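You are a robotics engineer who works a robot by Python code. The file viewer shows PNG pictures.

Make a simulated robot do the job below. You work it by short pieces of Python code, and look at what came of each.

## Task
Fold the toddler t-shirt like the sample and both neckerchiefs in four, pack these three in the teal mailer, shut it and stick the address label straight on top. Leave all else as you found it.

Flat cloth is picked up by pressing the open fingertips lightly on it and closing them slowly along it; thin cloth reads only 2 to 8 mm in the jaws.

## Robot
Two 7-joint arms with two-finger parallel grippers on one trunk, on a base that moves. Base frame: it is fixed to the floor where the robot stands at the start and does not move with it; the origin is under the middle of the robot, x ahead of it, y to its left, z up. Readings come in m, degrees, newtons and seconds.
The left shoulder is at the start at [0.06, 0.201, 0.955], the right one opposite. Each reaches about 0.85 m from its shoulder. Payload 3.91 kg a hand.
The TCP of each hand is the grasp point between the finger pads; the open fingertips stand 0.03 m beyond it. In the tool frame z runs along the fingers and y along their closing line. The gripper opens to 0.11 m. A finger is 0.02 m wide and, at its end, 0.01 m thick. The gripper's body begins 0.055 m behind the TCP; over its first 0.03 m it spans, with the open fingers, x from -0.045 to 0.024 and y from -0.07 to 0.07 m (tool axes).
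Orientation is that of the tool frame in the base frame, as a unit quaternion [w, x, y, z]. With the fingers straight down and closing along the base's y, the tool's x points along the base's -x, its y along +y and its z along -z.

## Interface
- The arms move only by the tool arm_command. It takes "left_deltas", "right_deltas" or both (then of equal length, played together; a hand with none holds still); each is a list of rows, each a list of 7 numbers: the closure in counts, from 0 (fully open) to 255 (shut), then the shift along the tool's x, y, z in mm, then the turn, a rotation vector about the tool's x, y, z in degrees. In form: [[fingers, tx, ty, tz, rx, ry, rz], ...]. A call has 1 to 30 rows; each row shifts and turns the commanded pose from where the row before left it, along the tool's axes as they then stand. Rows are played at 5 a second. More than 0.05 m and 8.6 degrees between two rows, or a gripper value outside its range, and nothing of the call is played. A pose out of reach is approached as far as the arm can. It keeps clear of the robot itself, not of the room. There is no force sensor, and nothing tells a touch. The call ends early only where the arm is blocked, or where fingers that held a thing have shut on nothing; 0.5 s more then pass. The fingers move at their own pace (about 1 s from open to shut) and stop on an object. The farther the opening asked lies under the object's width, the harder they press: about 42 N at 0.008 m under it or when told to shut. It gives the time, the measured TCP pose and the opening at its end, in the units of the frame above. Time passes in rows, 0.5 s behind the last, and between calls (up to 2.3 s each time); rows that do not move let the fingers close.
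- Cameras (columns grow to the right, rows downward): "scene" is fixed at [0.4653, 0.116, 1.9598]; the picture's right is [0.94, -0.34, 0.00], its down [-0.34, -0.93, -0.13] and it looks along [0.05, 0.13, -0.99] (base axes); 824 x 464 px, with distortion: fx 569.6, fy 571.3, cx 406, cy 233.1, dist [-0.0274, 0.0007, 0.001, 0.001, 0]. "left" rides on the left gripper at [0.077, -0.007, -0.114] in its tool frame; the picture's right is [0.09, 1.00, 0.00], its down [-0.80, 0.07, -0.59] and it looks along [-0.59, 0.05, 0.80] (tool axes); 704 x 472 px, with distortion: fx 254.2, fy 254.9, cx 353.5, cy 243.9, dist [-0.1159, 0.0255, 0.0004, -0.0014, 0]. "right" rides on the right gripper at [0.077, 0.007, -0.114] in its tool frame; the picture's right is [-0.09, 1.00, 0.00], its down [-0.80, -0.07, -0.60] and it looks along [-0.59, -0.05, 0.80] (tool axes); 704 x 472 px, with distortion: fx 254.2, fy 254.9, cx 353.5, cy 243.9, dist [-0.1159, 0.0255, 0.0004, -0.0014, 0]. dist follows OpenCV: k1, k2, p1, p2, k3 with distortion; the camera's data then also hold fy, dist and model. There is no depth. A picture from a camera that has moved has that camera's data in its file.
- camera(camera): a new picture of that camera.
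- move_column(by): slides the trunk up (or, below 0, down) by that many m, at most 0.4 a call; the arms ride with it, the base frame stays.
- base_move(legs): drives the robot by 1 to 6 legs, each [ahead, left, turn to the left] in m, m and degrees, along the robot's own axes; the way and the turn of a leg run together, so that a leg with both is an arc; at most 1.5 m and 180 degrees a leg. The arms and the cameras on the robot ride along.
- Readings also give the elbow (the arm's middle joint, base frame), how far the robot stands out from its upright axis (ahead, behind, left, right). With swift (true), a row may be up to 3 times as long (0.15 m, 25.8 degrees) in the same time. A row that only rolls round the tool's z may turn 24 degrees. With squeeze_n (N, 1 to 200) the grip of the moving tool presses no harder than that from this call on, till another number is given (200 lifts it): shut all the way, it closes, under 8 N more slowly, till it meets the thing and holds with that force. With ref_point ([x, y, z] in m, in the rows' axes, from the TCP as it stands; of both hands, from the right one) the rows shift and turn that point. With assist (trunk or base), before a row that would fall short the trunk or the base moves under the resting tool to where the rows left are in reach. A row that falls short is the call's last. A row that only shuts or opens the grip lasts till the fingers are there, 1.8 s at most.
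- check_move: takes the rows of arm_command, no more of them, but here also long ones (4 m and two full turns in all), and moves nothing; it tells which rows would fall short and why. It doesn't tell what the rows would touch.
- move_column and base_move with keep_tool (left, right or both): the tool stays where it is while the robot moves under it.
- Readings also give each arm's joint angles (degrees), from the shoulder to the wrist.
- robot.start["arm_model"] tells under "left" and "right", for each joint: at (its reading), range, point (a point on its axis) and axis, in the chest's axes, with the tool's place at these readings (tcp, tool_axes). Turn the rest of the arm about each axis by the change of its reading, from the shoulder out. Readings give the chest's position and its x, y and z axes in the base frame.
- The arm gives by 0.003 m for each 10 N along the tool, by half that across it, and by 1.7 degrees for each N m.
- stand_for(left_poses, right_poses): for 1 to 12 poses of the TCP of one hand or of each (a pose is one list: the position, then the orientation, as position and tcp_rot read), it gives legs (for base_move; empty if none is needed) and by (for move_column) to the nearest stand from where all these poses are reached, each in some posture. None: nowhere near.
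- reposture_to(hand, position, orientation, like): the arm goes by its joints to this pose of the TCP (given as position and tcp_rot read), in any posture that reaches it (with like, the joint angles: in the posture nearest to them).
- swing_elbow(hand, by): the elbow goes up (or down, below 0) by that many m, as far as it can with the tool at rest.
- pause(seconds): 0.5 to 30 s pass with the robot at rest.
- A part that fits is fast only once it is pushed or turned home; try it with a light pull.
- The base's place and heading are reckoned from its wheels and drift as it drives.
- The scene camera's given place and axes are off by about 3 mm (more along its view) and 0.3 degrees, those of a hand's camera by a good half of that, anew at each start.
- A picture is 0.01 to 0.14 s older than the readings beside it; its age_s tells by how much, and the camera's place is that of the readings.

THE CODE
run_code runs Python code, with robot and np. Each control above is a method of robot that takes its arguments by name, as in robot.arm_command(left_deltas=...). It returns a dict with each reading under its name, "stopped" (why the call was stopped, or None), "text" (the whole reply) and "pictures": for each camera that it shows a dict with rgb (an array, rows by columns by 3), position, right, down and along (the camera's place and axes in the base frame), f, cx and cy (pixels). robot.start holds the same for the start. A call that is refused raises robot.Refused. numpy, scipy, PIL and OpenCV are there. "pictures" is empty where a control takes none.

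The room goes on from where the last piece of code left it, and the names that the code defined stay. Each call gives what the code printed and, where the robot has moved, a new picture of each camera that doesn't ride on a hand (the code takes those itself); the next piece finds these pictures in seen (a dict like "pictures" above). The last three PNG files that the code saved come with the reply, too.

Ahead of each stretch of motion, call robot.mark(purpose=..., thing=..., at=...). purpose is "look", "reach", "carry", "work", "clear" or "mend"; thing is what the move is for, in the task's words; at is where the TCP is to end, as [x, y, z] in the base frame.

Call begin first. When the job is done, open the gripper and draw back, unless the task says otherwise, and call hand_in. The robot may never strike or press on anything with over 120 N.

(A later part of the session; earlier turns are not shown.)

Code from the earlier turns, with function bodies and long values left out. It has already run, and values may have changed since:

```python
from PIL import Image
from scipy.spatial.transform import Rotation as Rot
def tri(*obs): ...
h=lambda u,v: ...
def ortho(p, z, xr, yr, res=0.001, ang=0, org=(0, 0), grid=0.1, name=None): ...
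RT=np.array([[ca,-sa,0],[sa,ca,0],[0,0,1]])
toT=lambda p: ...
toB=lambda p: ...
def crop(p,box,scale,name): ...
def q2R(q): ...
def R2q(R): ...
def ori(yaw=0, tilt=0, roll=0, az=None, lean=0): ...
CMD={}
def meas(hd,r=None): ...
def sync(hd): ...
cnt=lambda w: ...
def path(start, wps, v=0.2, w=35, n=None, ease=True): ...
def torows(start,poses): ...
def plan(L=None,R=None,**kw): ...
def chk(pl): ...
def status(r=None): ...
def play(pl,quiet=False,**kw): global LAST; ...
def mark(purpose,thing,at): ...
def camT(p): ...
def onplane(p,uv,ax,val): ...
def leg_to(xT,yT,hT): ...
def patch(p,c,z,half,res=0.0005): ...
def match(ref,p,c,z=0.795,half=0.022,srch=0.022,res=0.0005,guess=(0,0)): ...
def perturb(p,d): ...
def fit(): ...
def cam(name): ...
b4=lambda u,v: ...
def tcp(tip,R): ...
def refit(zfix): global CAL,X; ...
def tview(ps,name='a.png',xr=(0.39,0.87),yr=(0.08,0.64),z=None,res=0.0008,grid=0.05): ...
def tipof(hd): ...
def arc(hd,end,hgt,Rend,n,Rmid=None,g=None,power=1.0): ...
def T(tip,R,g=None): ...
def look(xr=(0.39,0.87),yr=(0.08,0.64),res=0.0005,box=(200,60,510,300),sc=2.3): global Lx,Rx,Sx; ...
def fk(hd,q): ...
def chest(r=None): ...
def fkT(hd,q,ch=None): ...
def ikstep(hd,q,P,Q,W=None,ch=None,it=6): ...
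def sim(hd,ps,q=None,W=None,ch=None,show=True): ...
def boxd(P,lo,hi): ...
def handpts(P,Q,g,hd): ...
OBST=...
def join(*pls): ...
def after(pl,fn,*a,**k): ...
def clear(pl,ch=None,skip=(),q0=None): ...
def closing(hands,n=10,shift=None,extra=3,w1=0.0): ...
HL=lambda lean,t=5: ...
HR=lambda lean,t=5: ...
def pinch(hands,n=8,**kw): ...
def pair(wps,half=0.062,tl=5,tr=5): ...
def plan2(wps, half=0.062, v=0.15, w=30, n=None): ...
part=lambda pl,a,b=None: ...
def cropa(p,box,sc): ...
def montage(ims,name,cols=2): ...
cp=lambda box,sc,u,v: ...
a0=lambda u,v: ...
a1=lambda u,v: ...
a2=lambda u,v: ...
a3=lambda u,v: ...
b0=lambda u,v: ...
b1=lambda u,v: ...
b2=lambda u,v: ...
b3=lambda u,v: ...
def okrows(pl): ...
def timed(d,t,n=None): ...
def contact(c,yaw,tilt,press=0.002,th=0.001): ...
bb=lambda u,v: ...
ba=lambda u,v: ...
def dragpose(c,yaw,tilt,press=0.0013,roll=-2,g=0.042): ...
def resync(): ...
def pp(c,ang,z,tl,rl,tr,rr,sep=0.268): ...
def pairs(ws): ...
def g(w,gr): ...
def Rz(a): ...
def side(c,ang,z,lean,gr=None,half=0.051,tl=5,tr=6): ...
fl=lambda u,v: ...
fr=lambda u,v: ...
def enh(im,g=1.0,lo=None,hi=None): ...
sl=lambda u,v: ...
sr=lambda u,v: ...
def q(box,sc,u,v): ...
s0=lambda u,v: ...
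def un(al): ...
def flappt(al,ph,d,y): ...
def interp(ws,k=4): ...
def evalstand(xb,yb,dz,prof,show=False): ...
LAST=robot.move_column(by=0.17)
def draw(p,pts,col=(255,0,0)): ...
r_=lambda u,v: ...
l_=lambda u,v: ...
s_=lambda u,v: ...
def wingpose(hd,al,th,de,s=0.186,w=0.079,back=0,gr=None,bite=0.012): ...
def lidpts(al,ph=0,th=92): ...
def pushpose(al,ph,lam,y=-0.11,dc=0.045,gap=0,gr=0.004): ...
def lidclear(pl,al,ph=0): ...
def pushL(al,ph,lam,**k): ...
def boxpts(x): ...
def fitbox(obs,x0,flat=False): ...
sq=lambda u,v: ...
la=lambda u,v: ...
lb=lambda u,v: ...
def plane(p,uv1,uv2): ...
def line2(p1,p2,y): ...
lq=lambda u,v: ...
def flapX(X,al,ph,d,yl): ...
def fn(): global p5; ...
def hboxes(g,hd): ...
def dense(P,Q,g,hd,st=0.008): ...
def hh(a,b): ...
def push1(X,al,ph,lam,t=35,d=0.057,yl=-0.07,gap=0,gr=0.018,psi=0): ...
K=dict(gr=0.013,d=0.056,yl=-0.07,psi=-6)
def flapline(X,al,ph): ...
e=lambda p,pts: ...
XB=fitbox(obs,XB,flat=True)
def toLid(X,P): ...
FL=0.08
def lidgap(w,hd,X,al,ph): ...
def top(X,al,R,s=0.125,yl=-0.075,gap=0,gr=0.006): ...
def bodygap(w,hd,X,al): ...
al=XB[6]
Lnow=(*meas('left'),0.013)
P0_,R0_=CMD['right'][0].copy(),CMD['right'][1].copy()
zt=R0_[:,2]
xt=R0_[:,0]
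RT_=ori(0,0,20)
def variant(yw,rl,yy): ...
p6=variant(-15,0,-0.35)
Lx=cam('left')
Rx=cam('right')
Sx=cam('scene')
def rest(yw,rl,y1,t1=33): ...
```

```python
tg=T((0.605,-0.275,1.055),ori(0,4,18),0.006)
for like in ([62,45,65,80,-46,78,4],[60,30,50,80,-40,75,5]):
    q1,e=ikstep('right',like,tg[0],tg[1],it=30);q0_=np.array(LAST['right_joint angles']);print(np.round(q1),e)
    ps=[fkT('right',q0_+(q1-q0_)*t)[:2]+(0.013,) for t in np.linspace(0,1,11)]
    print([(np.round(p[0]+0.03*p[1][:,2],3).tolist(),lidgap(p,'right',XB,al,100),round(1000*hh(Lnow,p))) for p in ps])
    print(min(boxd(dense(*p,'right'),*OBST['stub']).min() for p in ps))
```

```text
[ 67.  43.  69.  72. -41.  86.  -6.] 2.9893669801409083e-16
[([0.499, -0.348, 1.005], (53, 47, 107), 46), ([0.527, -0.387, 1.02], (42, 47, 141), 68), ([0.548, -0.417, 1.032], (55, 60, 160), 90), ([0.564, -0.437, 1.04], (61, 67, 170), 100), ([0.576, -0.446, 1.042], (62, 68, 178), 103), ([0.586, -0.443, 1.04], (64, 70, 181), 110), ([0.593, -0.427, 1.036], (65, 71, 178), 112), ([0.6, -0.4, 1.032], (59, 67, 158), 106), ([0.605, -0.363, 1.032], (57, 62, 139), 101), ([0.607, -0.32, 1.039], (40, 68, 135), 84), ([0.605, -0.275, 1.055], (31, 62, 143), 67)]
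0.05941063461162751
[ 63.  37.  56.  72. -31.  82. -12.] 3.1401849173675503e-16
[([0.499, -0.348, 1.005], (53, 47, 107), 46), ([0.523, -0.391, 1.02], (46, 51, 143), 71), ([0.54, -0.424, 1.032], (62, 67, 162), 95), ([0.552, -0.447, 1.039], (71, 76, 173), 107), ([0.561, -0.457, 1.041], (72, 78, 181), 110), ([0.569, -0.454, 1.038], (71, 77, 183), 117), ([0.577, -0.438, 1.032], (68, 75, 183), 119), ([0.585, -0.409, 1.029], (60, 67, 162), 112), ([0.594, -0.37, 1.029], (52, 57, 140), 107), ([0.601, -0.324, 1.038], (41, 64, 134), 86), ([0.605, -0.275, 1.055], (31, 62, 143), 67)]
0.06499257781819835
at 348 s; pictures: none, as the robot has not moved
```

```python
def nullwalk(hd,q0,P,Q,sgn,n=14,st=6):
    q=np.array(q0,float);prev=None;o=[]
    for i in range(n):
        p,R,pts,axs=fkT(hd,q);J=np.vstack([np.cross(axs,p-pts).T,axs.T]);v=np.linalg.svd(J)[2][-1]
        if prev is None: v=v*sgn*np.sign(v[2])
        elif v@prev<0: v=-v
        prev=v;q,e=ikstep(hd,q+v*st,P,Q);o.append((np.round(q),np.round(fkT(hd,q)[2][3],3)))
    return o
P_,R_=fkT('right',LAST['right_joint angles'])[:2]
for sgn in (1,-1):
    for qq,E in nullwalk('right',LAST['right_joint angles'],P_,R_,sgn,n=10,st=12): print(sgn,qq,E)
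```

```text
1 [ 107.   11.   54.  121. -116.  -14.   70.] [ 0.172 -0.209  1.416]
1 [ 112.   12.   61.  121. -122.  -12.   75.] [ 0.163 -0.215  1.412]
1 [ 116.   14.   66.  121. -129.  -10.   81.] [ 0.154 -0.22   1.408]
1 [ 119.   15.   69.  121. -137.   -9.   88.] [ 0.147 -0.225  1.403]
1 [ 120.   17.   71.  121. -146.   -8.   96.] [ 0.141 -0.229  1.4  ]
1 [ 121.   18.   73.  121. -154.   -7.  104.] [ 0.137 -0.232  1.397]
1 [ 122.   19.   75.  121. -163.   -7.  112.] [ 0.132 -0.235  1.394]
1 [ 123.   20.   76.  121. -172.   -7.  120.] [ 0.129 -0.237  1.391]
1 [ 124.   20.   77.  121. -180.   -7.  129.] [ 0.125 -0.24   1.388]
1 [ 124.   21.   78.  121. -189.   -7.  137.] [ 0.121 -0.242  1.385]
-1 [  93.    8.   38.  121. -110.  -17.   64.] [ 0.188 -0.199  1.422]
-1 [  85.    7.   29.  121. -108.  -18.   63.] [ 0.194 -0.195  1.424]
-1 [  77.    7.   21.  121. -106.  -19.   62.] [ 0.2   -0.192  1.426]
-1 [  69.    7.   12.  121. -105.  -20.   61.] [ 0.205 -0.189  1.427]
-1 [  61.    7.    3.  121. -104.  -21.   60.] [ 0.209 -0.186  1.428]
-1 [  53.    7.   -5.  121. -102.  -22.   60.] [ 0.214 -0.183  1.429]
-1 [  45.    7.  -14.  121. -101.  -23.   59.] [ 0.219 -0.181  1.43 ]
-1 [  37.    7.  -23.  121. -100.  -25.   59.] [ 0.224 -0.178  1.431]
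-1 [ 28.   8. -32. 121. -99. -26.  58.] [ 0.23  -0.174  1.432]
-1 [ 21.   8. -40. 121. -98. -27.  58.] [ 0.237 -0.17   1.433]
at 348 s; pictures: none, as the robot has not moved
```

```python
q0_=np.array(LAST['right_joint angles'])
for tip,R in (((0.56,-0.335,1.05),ori(-8,14,0)),((0.55,-0.34,1.04),ori(-10,18,-8)),((0.57,-0.325,1.055),ori(-5,8,0)),((0.57,-0.33,1.055),ori(-5,8,-8))):
  for like in ([85,18,50,100,-60,50,20],[70,10,30,100,-60,50,20]):
    tg=T(tip,R,0.013);q1,e=ikstep('right',like,tg[0],tg[1],it=30)
    ps=[fkT('right',q0_+(q1-q0_)*t)[:2]+(0.013,) for t in np.linspace(0,1,9)]
    print(tip,np.round(q1),'miny %.3f'%min((p[0]+0.03*p[1][:,2])[1] for p in ps),[lidgap(p,'right',XB,al,100)[:2] for p in ps][::2],min(round(1000*hh(Lnow,p)) for p in ps))
```

```text
(0.56, -0.335, 1.05) [ 82.  24.  63.  92. -41.  59.  -3.] miny -0.433 [(53, 47), (54, 60), (62, 68), (45, 51), (40, 46)] 46
(0.56, -0.335, 1.05) [ 68.  18.  42.  92. -29.  54. -11.] miny -0.441 [(53, 47), (61, 66), (71, 77), (51, 57), (40, 46)] 46
(0.55, -0.34, 1.04) [ 83.  18.  61. 101. -49.  48.   8.] miny -0.411 [(53, 47), (42, 48), (46, 52), (30, 36), (25, 24)] 42
(0.55, -0.34, 1.04) [ 68.  13.  40. 101. -39.  43.   1.] miny -0.416 [(53, 47), (46, 52), (51, 57), (34, 40), (25, 24)] 42
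(0.57, -0.325, 1.055) [ 73.  28.  61.  86. -44.  70.  -3.] miny -0.440 [(53, 47), (57, 63), (62, 68), (46, 53), (35, 48)] 46
(0.57, -0.325, 1.055) [ 63.  22.  43.  86. -34.  65.  -9.] miny -0.448 [(53, 47), (64, 69), (71, 77), (50, 57), (35, 48)] 46
(0.57, -0.33, 1.055) [ 70.  26.  59.  89. -52.  68.   4.] miny -0.430 [(53, 47), (50, 56), (52, 58), (38, 45), (37, 45)] 46
(0.57, -0.33, 1.055) [ 60.  20.  42.  89. -43.  63.  -1.] miny -0.437 [(53, 47), (55, 61), (60, 65), (41, 48), (37, 45)] 46
at 348 s; pictures: none, as the robot has not moved
```

```python
tg=T((0.55,-0.34,1.04),ori(-10,18,-8),0.013);q1,e=ikstep('right',[83,18,61,101,-49,48,8],tg[0],tg[1],it=30)
qb=Rot.from_matrix(RT@tg[1]).as_quat();qb=[qb[3],*qb[:3]]
chkq=Rot.from_matrix(RT@meas('right')[1]).as_quat();print(np.round([chkq[3],*chkq[:3]],3),LAST['right_tcp_rot'],toB(meas('right')[0]),LAST['right_position'])
mark('reach','teal mailer',tg[0])
LAST=robot.reposture_to(hand='right',position=[float(v) for v in toB(tg[0])],orientation=[float(v) for v in qb],like=[float(v) for v in q1])
print(LAST['stopped']);CMD['right']=[tg[0],tg[1],0.013];status()
Rx=cam('right');Lx=cam('left');Sx=cam('scene')
Image.fromarray(draw(Rx,[boxpts(XB)[k] for k in('bL','bR','lL','lR','fL','fR')])).resize((1232,826),Image.LANCZOS).save('b.png')
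```

```text
[ 0.365 -0.079  0.927  0.034] [0.365, -0.079, 0.927, 0.034] [ 0.5743 -0.1364  1.0268] [0.5743, -0.1364, 1.0268]
None
left T [ 0.4789 -0.2005  1.063 ] err mm [-1.2 -0.   0.3] rot 0.3 w 0.0131 elbow [0.3618 0.1904 1.358 ] q [-55.2, 62.1, 9.5, 72.1, -15.5, 29.3, -18.1]
right T [ 0.5419 -0.3344  1.0686] err mm [ 0.3 -0.1  0.3] rot 0.2 w 0.0122 elbow [ 0.2074 -0.238   1.396 ] q [80.5, 17.0, 57.2, 101.0, -46.4, 47.4, 5.9]
t 350.0 stopped None base [0.0616, 0.2016, 22.3] chest [0.0613, 0.2016, 1.125]
at 350 s; pictures: scene, b.png
```

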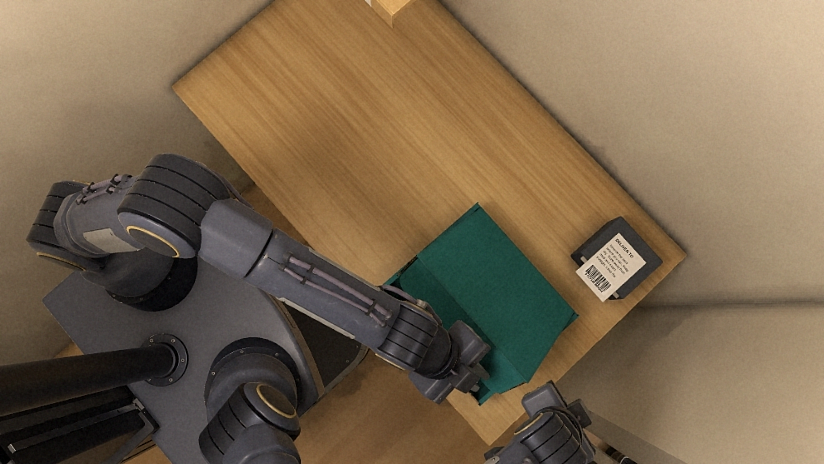

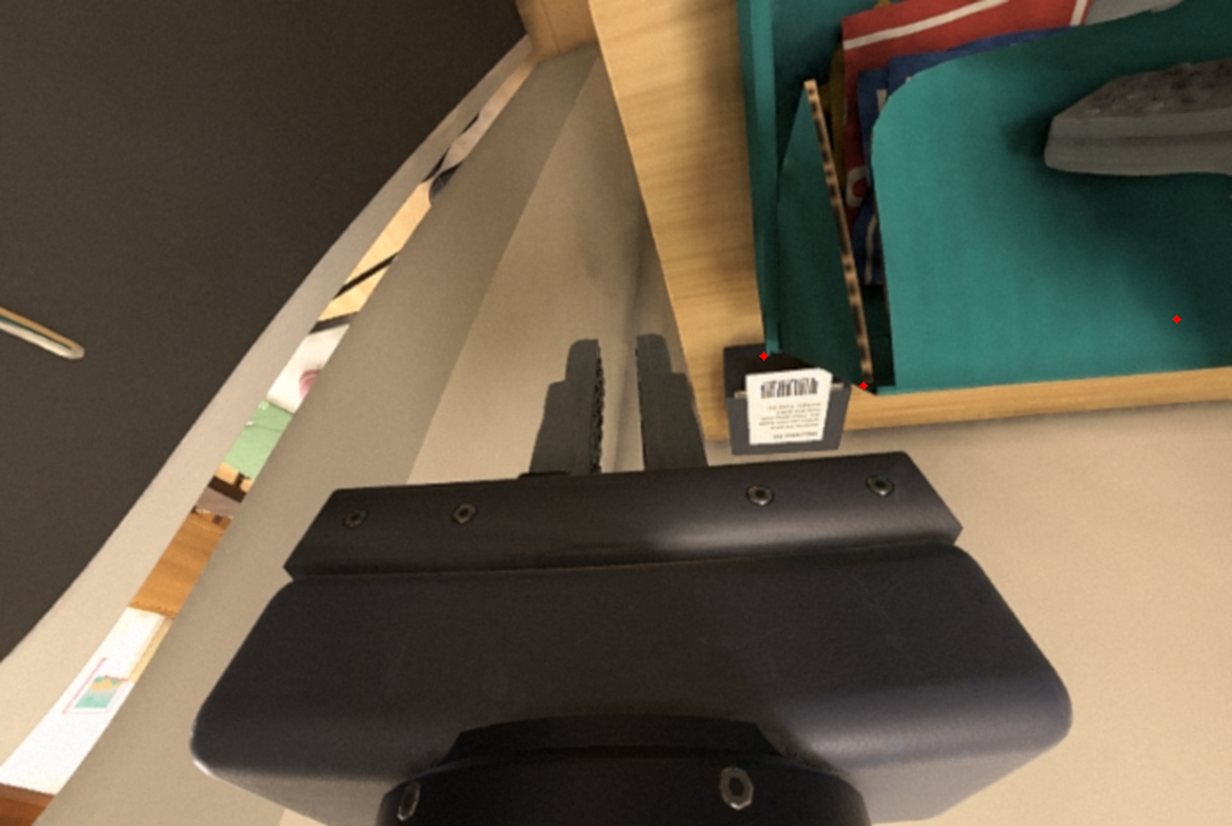

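```python
RT_=ori(0,0,18);GT=0.013
W=[T((0.595,-0.30,1.055),ori(-3,7,8),GT),T((0.617,-0.245,1.036),ori(0,2,16),GT),top(XB,al,RT_,gap=0.002,gr=GT)]
p7=timed(dict(R=W),[0,0.8,1.5,2.2]);clear(p7,skip=('lid','lidtop'))
print([(lidgap(w,'right',XB,al,100)[0],round(1000*hh(Lnow,w))) for w in p7['right']])
mark('reach','teal mailer',p7['right'][-1][0]);play(p7)
seq=[(43,105,12),(37,109,17),(30,111,22),(23.5,111,25)]
d=dict(L=[push1(XB,a,ph,l,**K) for a,ph,l in seq],R=[top(XB,a,RT_,gr=GT) for a,ph,l in seq])
p8=timed(d,[0,0.6,1.3,2.0,2.8]);clear(p8,skip=('lid','lidtop'));chk(p8)
print([lidgap(w,'left',XB,a,ph) for w,(a,ph,l) in zip(d['L'],seq)])
```

```text
right end q [ 57.  43.  57.  78. -38.  78.  -0.] elbow [ 0.3148 -0.3057  1.2907] max elbow y -0.251 wrist [ 0.6198 -0.2862  1.228 ] err 0.0000
    {}
    arms apart 41 11
[(31, 49), (34, 59), (32, 64), (29, 64), (28, 62), (28, 57), (25, 54), (21, 53), (16, 53), (10, 45), (4, 40), (1, 39)]
left T [ 0.4788 -0.2005  1.063 ] err mm [-1.3  0.   0.3] rot 0.3 w 0.0131 elbow [0.3618 0.1904 1.358 ] q [-55.2, 62.0, 9.5, 72.2, -15.5, 29.4, -18.1]
right T [ 0.62   -0.2228  1.0338] err mm [0.2 0.1 0.7] rot 0.4 w 0.0122 elbow [ 0.3145 -0.3013  1.294 ] q [57.0, 42.3, 56.1, 77.9, -37.1, 78.1, -0.3]
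t 352.6 stopped None base [0.0616, 0.2015, 22.3] chest [0.0618, 0.2016, 1.1245]
left end q [-76.  70. -14.  85. -19.   4.  -4.] elbow [0.2695 0.115  1.34  ] max elbow y 0.187 wrist [ 0.3754 -0.0804  1.121 ] err 0.0000
    {'wF': (32, 14)}
right end q [ 63.  42.  56.  88. -38.  70.  -1.] elbow [ 0.2929 -0.3145  1.2912] max elbow y -0.305 wrist [ 0.5855 -0.2847  1.1873] err 0.0000
    {}
    arms apart 41 0
rows [15, 15] every row is in reach
[(17, 0, 110), (14, 0, 84), (12, 0, 55), (11, 0, 29)]
at 353 s; pictures: scene
```

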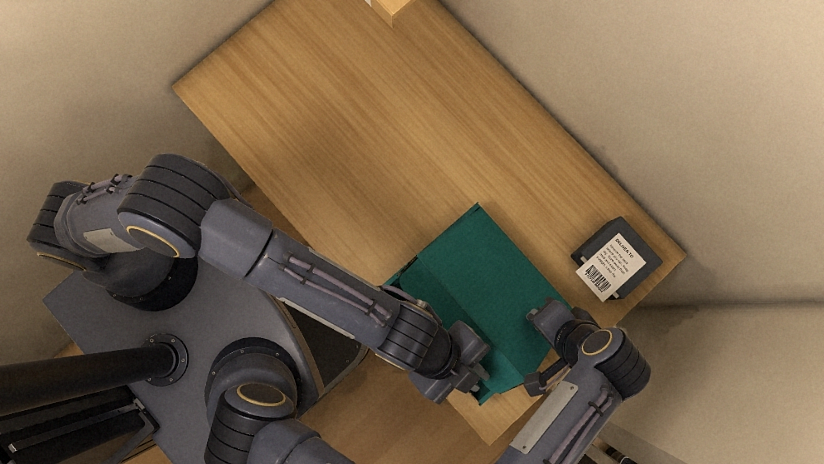

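```python
seq=[(43,105,12,33),(37,109,17,29),(30,111,22,25),(23.5,111,25,22)]
d=dict(L=[push1(XB,a,ph,l,t=t,**K) for a,ph,l,t in seq],R=[top(XB,a,RT_,gr=GT) for a,ph,l,t in seq])
p8=timed(d,[0,0.6,1.3,2.0,2.8]);clear(p8,skip=('lid','lidtop'));chk(p8)
print([(lidgap(w,'left',XB,a,ph),round(1000*hh(w,v))) for w,v,(a,ph,l,t) in zip(d['L'],d['R'],seq)])
mark('work','teal mailer',(0.46,-0.2,0.97))
play(p8)
Rx=cam('right');Lx=cam('left');Sx=cam('scene')
def flapline(X,al,ph): return [flapX(X,al,ph,FL,y)[0] for y in np.linspace(-0.1,0.1,9)]
XC=XB.copy();XC[6]=23.5;bp=[boxpts(XC)[k] for k in('bL','bR','lL','lR','fL','fR')]+flapline(XB,23.5,111)
Image.fromarray(np.vstack([draw(Lx,bp)[:330],draw(Rx,bp)[:330]])).resize((1232,1155),Image.LANCZOS).save('b.png')
montage([cropa(dict(rgb=draw(Sx,bp[:6])),(360,190,610,440),4.5)],'a.png',1)
```

```text
left end q [-77.  73. -12.  73. -23.  26.   1.] elbow [0.266  0.103  1.3266] max elbow y 0.186 wrist [ 0.3657 -0.1278  1.142 ] err 0.0000
    {'wF': (32, 14)}
right end q [ 63.  42.  56.  88. -38.  70.  -1.] elbow [ 0.2929 -0.3145  1.2912] max elbow y -0.305 wrist [ 0.5855 -0.2847  1.1873] err 0.0000
    {}
    arms apart 29 14
rows [15, 15] every row is in reach
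[((19, 0, 110), 37), ((17, 0, 84), 45), ((14, 0, 54), 47), ((11, 0, 29), 48)]
left T [ 0.4447 -0.2047  0.9691] err mm [-1.3 -0.1 -0.6] rot 0.5 w 0.0131 elbow [0.2637 0.1062 1.328 ] q [-77.0, 72.5, -12.1, 73.8, -22.6, 25.1, 1.2]
right T [ 0.5856 -0.2213  0.9926] err mm [0.1 0.1 0.3] rot 0.1 w 0.0122 elbow [ 0.2907 -0.312   1.292 ] q [63.6, 41.9, 56.4, 88.0, -38.6, 69.9, -0.4]
t 356.0 stopped None base [0.0616, 0.2015, 22.3] chest [0.0616, 0.2012, 1.1243]
at 356 s; pictures: scene, b.png, a.png
```

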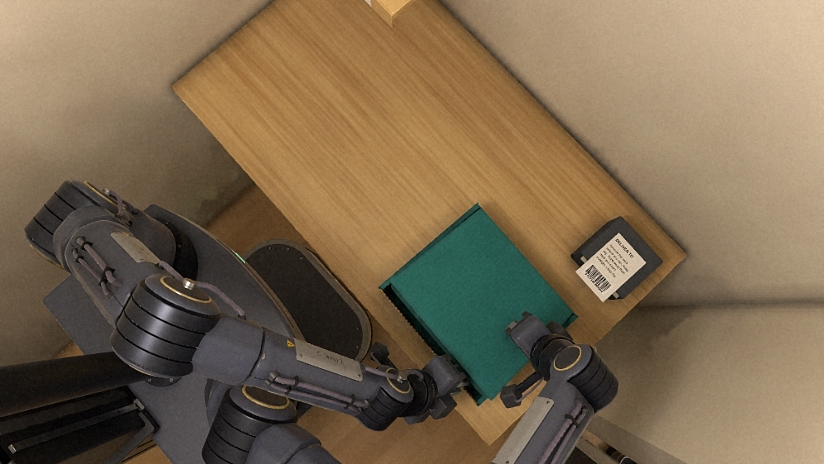

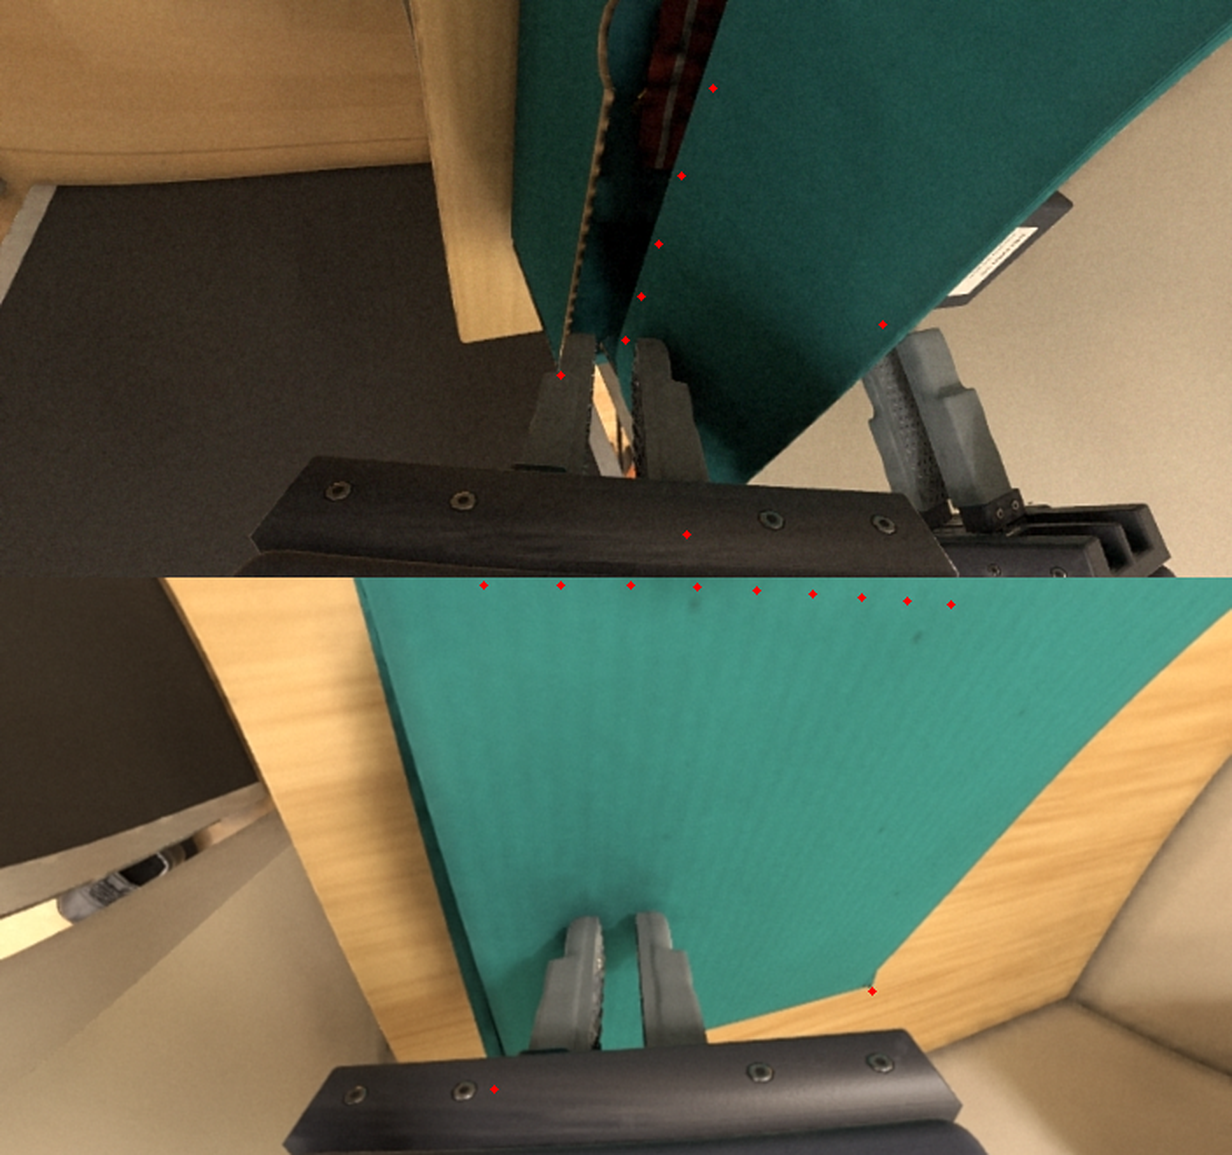

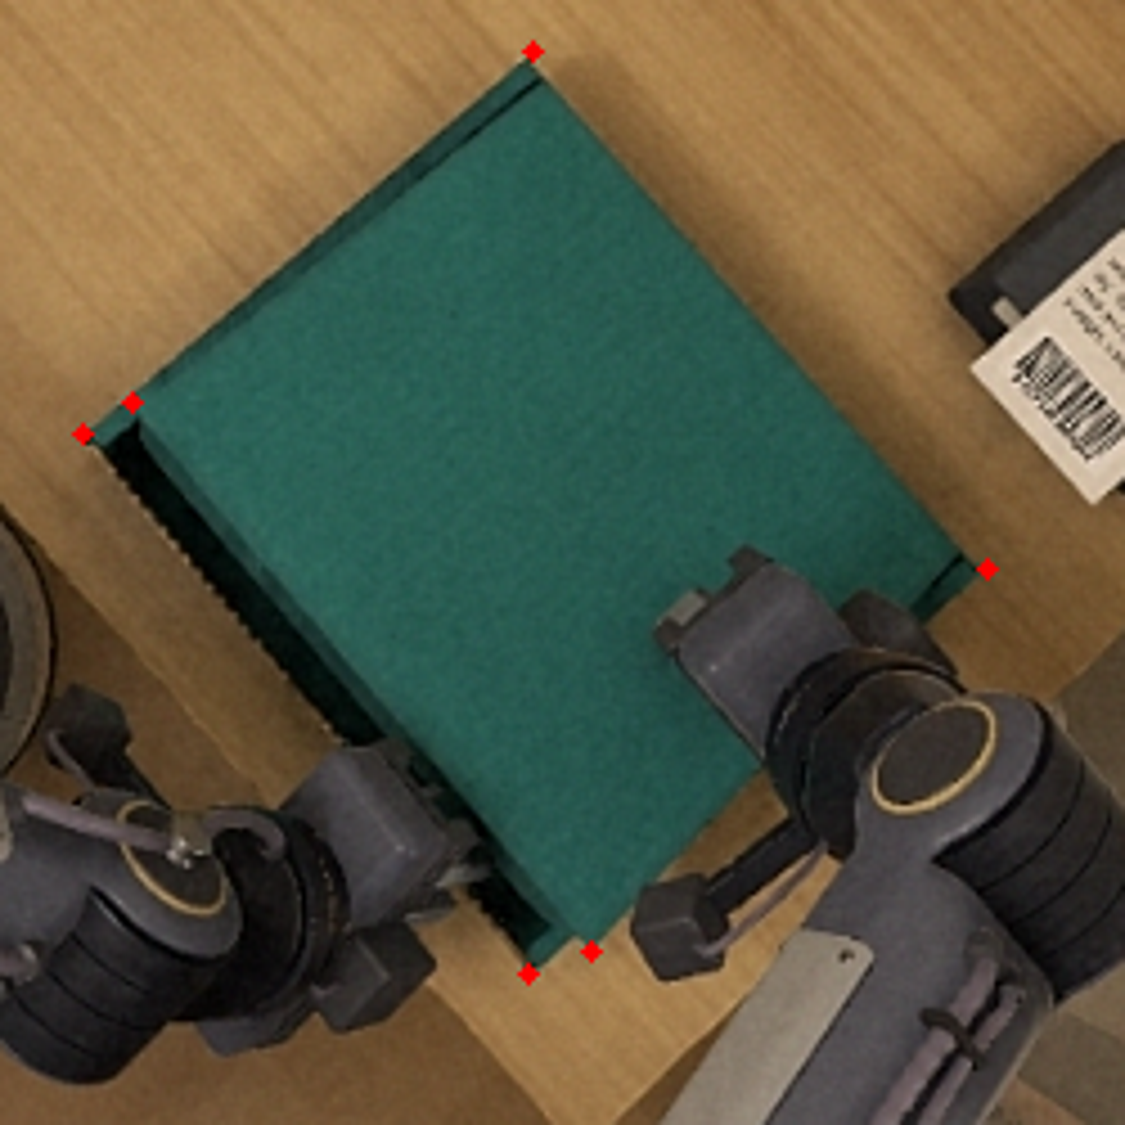

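```python
wl=push1(XB,18,110,26,t=22,**K);Rl_=wl[1]
d=dict(L=[wl,(wl[0]+np.array([-0.006,0,0.001]),Rl_,0.013),(wl[0]+np.array([-0.024,0.002,0.008]),Rl_,0.013),(wl[0]+np.array([-0.04,0.025,0.03]),Rl_,0.013)],
       R=[top(XB,a,RT_,gr=GT) for a in (18,14,8,3)])
p9=timed(d,[0,0.9,1.5,2.2,3.0]);clear(p9,skip=('lid','lidtop'));chk(p9)
print([lidgap(w,'left',XB,a,ph) for w,(a,ph) in zip(d['L'],((18,110),(14,101),(8,95),(3,92)))])
play(part(p9,0,5))
Lx=cam('left');L18=Lx
Image.fromarray(Lx['rgb'][:330]).resize((1232,578),Image.LANCZOS).save('b.png')
```

```text
left end q [-85.  68. -16.  84. -23.  22.   7.] elbow [0.2213 0.114  1.3506] max elbow y 0.114 wrist [ 0.3183 -0.1027  1.1481] err 0.0000
    {'wF': (13, 4), 'wR': (38, 4)}
right end q [ 65.  45.  54.  92. -42.  64.  -0.] elbow [ 0.2914 -0.3253  1.273 ] max elbow y -0.316 wrist [ 0.5716 -0.2841  1.1424] err 0.0000
    {'wR': (34, 15)}
    arms apart -5 15
rows [16, 16] every row is in reach
[(8, 0, 10), (5, 0, 14), (13, 11, 27), (45, 45, 54)]
left T [ 0.44   -0.2045  0.9461] err mm [-1.5 -0.1 -1.2] rot 0.3 w 0.0128 elbow [0.2547 0.0948 1.315 ] q [-78.9, 75.3, -14.1, 74.3, -23.0, 22.4, 3.6]
right T [ 0.5807 -0.221   0.9821] err mm [0.6 0.2 1.5] rot 0.1 w 0.0118 elbow [ 0.2895 -0.3147  1.289 ] q [64.2, 42.3, 55.8, 89.3, -39.1, 68.3, -0.5]
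t 357.5 stopped None base [0.0616, 0.2016, 22.3] chest [0.0613, 0.2013, 1.1243]
at 357 s; pictures: scene, b.png
```

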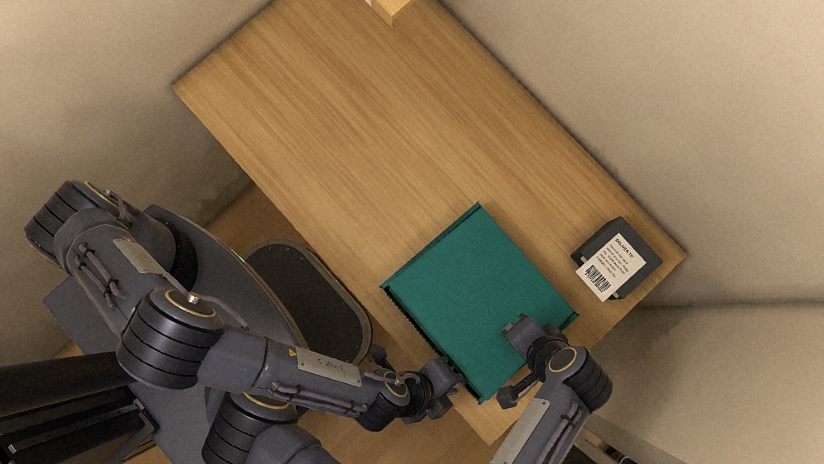

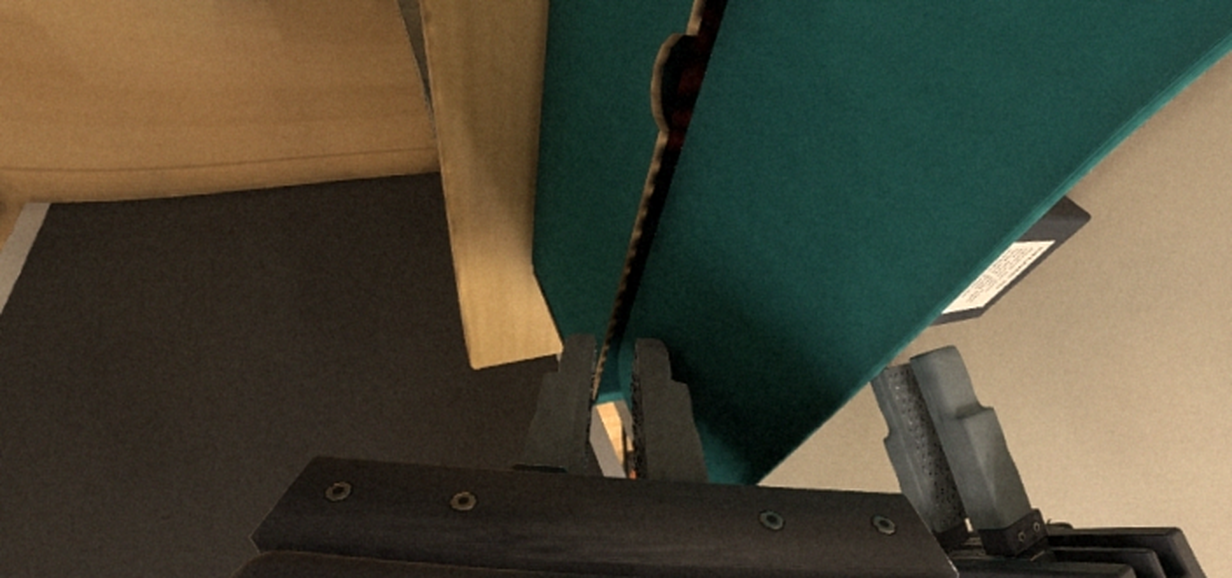

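```python
c0=wl[0]
d=dict(L=[(c0+np.array([-0.003,0,-0.003]),Rl_,0.013),(c0+np.array([-0.014,0.003,0.002]),Rl_,0.013),(c0+np.array([-0.014,0.03,0.026]),HL(20,22),0.013),(c0+np.array([-0.004,0.085,0.055]),HL(12,20),0.013)],
       R=[top(XB,a,RT_,gr=GT) for a in (14.5,10,5,1.5)])
p9=timed(d,[0,0.7,1.4,2.1,2.9]);clear(p9,skip=('lid','lidtop'));chk(p9)
print([lidgap(w,'left',XB,a,ph) for w,(a,ph) in zip(d['L'],((14.5,103),(10,97),(5,93),(1.5,91)))])
play(part(p9,0,4))
Lx=cam('left');L15=Lx
Image.fromarray(Lx['rgb'][:330]).resize((1232,578),Image.LANCZOS).save('b.png')
```

```text
left end q [-63.  58.   0.  88. -21.  30. -13.] elbow [0.3208 0.1855 1.3813] max elbow y 0.185 wrist [ 0.3976 -0.0493  1.1907] err 0.0000
    {'wF': (10, 2), 'wR': (38, 1)}
right end q [ 65.  45.  53.  92. -42.  64.  -0.] elbow [ 0.292  -0.3255  1.2717] max elbow y -0.318 wrist [ 0.5713 -0.2841  1.1389] err 0.0000
    {'wR': (33, 15)}
    arms apart 10 6
rows [16, 16] every row is in reach
[(6, 0, 9), (4, 2, 17), (21, 22, 40), (60, 61, 65)]
left T [ 0.437  -0.2044  0.943 ] err mm [-1.7  0.1 -1.3] rot 0.2 w 0.0128 elbow [0.2517 0.0928 1.314 ] q [-79.4, 75.6, -14.4, 74.7, -23.0, 22.0, 4.1]
right T [ 0.5784 -0.2208  0.976 ] err mm [1.1 0.2 2.6] rot 0.2 w 0.0118 elbow [ 0.2892 -0.3157  1.288 ] q [64.5, 42.5, 55.4, 90.0, -39.5, 67.3, -0.5]
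t 358.6 stopped None base [0.0616, 0.2016, 22.3] chest [0.0614, 0.2013, 1.1243]
at 359 s; pictures: scene, b.png
```

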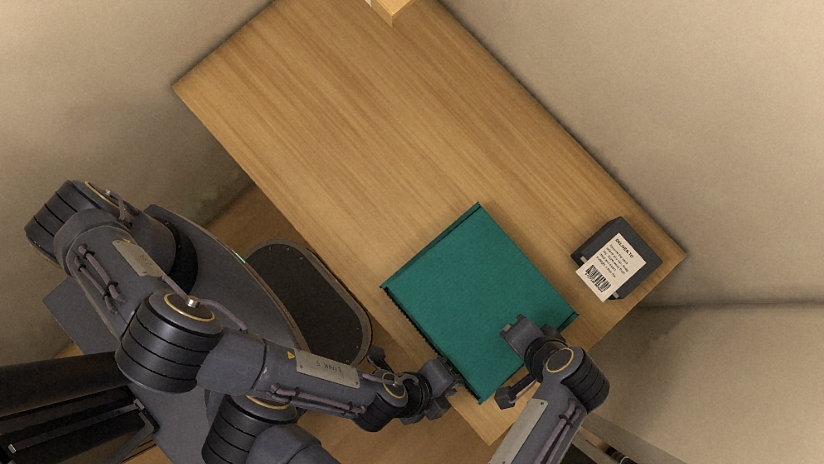

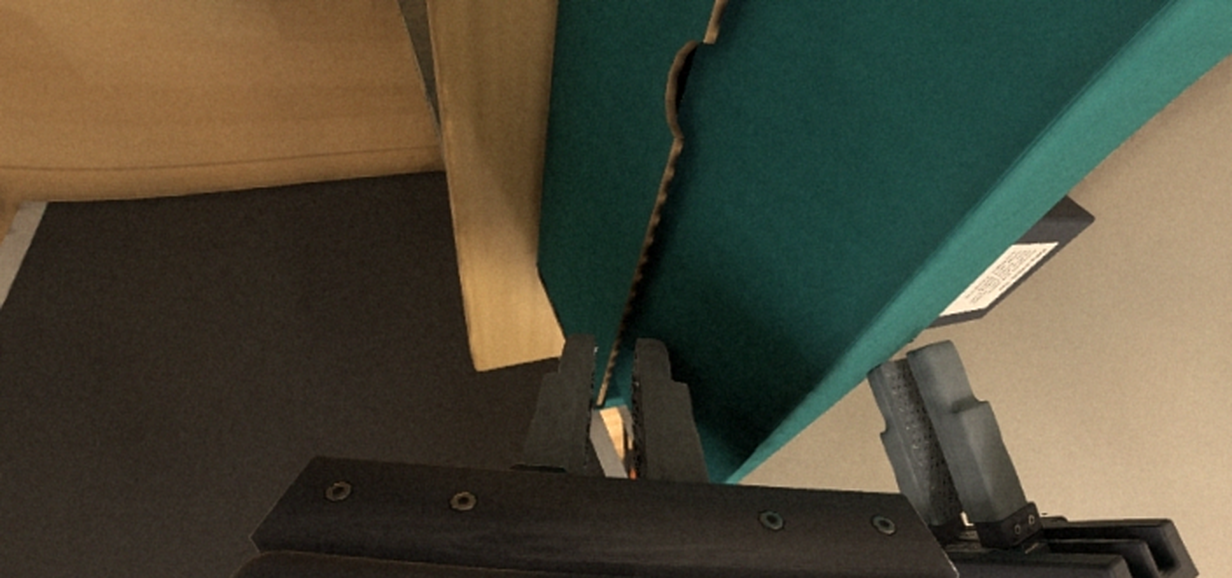

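```python
play(part(p9,4,16))
Rx=cam('right');Lx=cam('left');Sx=cam('scene')
Image.fromarray(np.vstack([Lx['rgb'][:330],Rx['rgb'][:330]])).resize((1232,1155),Image.LANCZOS).save('b.png')
montage([cropa(Sx,(360,190,610,440),4.5)],'a.png',1)
```

```text
left T [ 0.4366 -0.1193  1.0016] err mm [-1.1  0.1 -0.7] rot 0.4 w 0.0131 elbow [0.3189 0.1885 1.382 ] q [-63.6, 57.6, 0.1, 88.9, -21.0, 29.2, -12.7]
right T [ 0.5718 -0.2207  0.9444] err mm [0.5 0.  0.5] rot 0.2 w 0.0122 elbow [ 0.2914 -0.3209  1.276 ] q [64.9, 44.8, 52.9, 92.0, -41.5, 63.3, -0.6]
t 361.4 stopped None base [0.0616, 0.2016, 22.3] chest [0.0617, 0.2017, 1.1242]
at 361 s; pictures: scene, b.png, a.png
```

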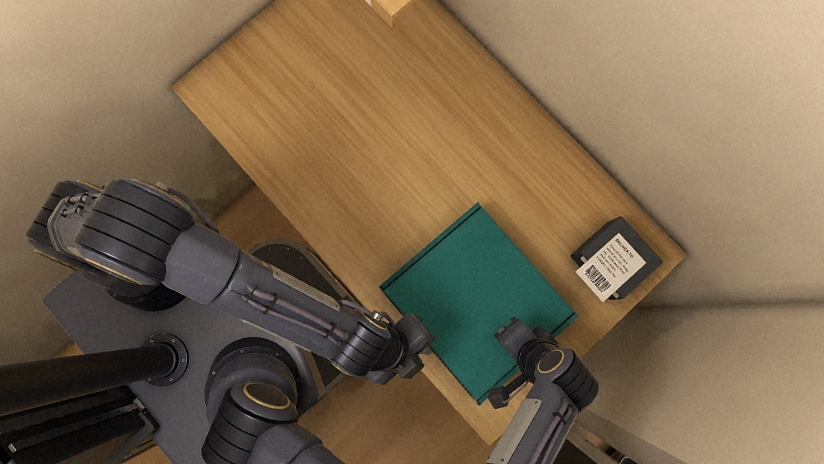

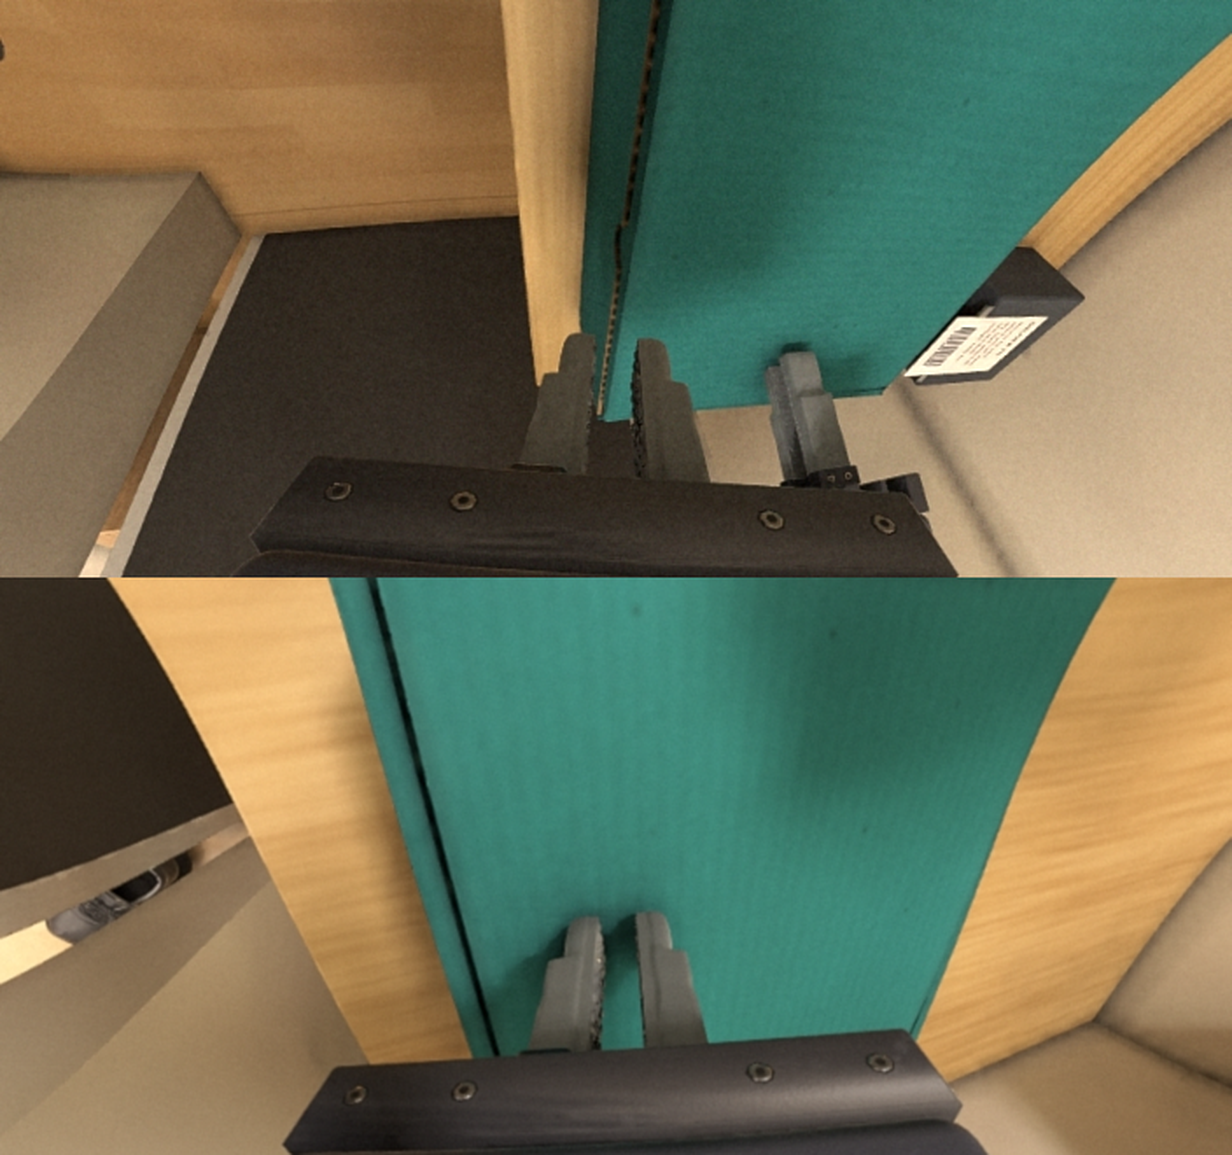

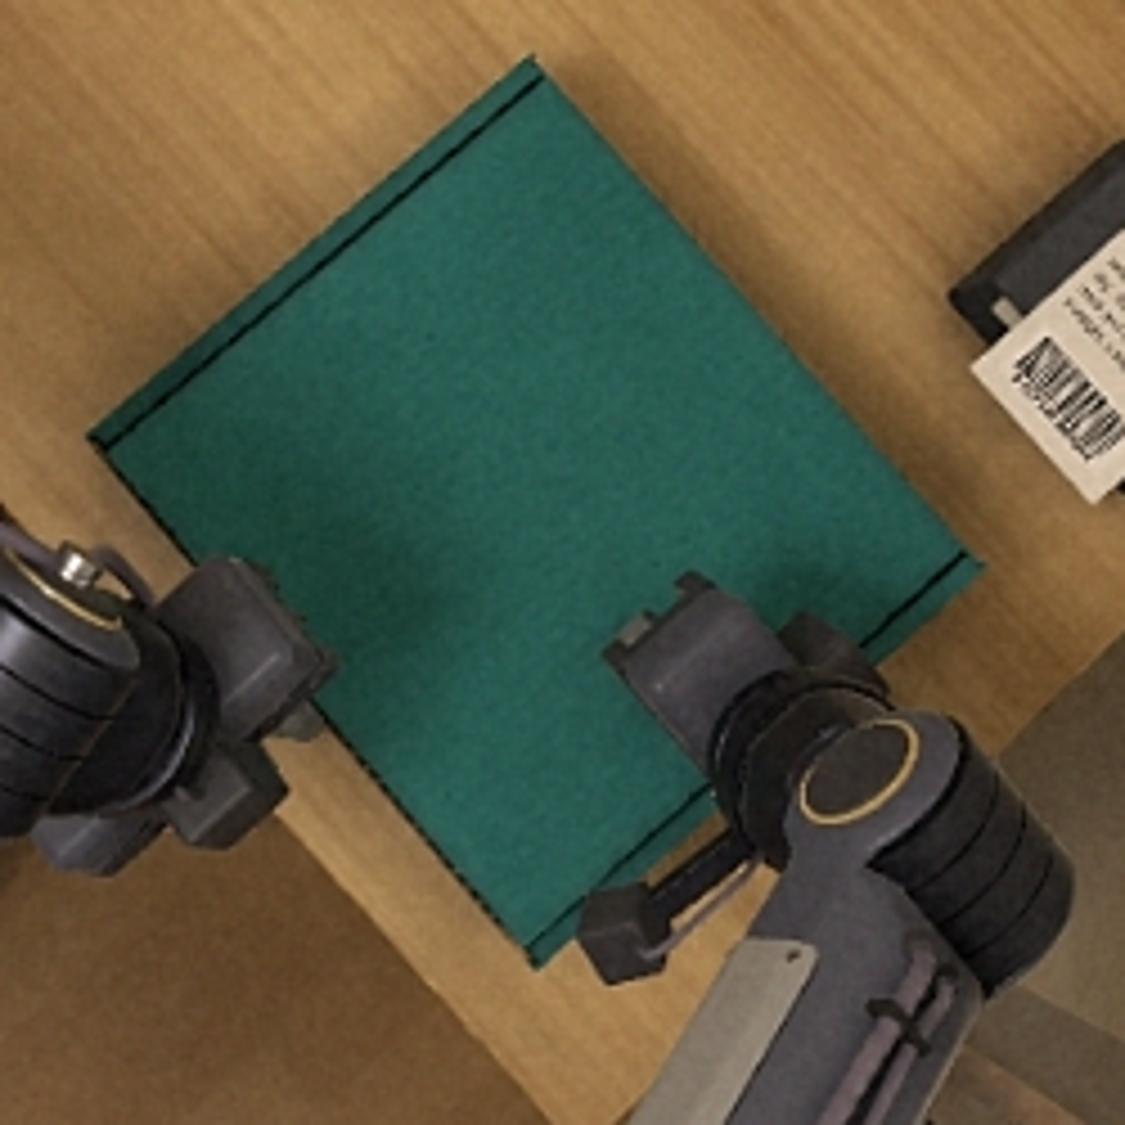

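```python
p10=timed(dict(R=[top(XB,a,RT_,gr=GT) for a in (0,-1.3)]),[0,0.5,1.1])
mark('work','teal mailer',p10['right'][-1][0])
play(p10)
Rx=cam('right');Lx=cam('left');Sx=cam('scene');LF=Lx
montage([cropa(Lx,(300,0,420,260),5),cropa(Lx,(420,160,620,260),5)],'b.png',2)
print(tipof('right'))
```

```text
left T [ 0.4365 -0.1194  1.0016] err mm [-1.1  0.  -0.7] rot 0.4 w 0.0131 elbow [0.3189 0.1885 1.382 ] q [-63.6, 57.7, 0.1, 88.8, -21.0, 29.3, -12.6]
right T [ 0.5713 -0.2207  0.9396] err mm [ 0.5 -0.   1.8] rot 0.3 w 0.0118 elbow [ 0.2928 -0.3226  1.273 ] q [64.8, 45.4, 52.5, 91.9, -41.8, 62.9, -0.7]
t 362.9 stopped None base [0.0616, 0.2016, 22.3] chest [0.0614, 0.2017, 1.1243]
[ 0.5709 -0.2114  0.9093]
at 363 s; pictures: scene, b.png
```

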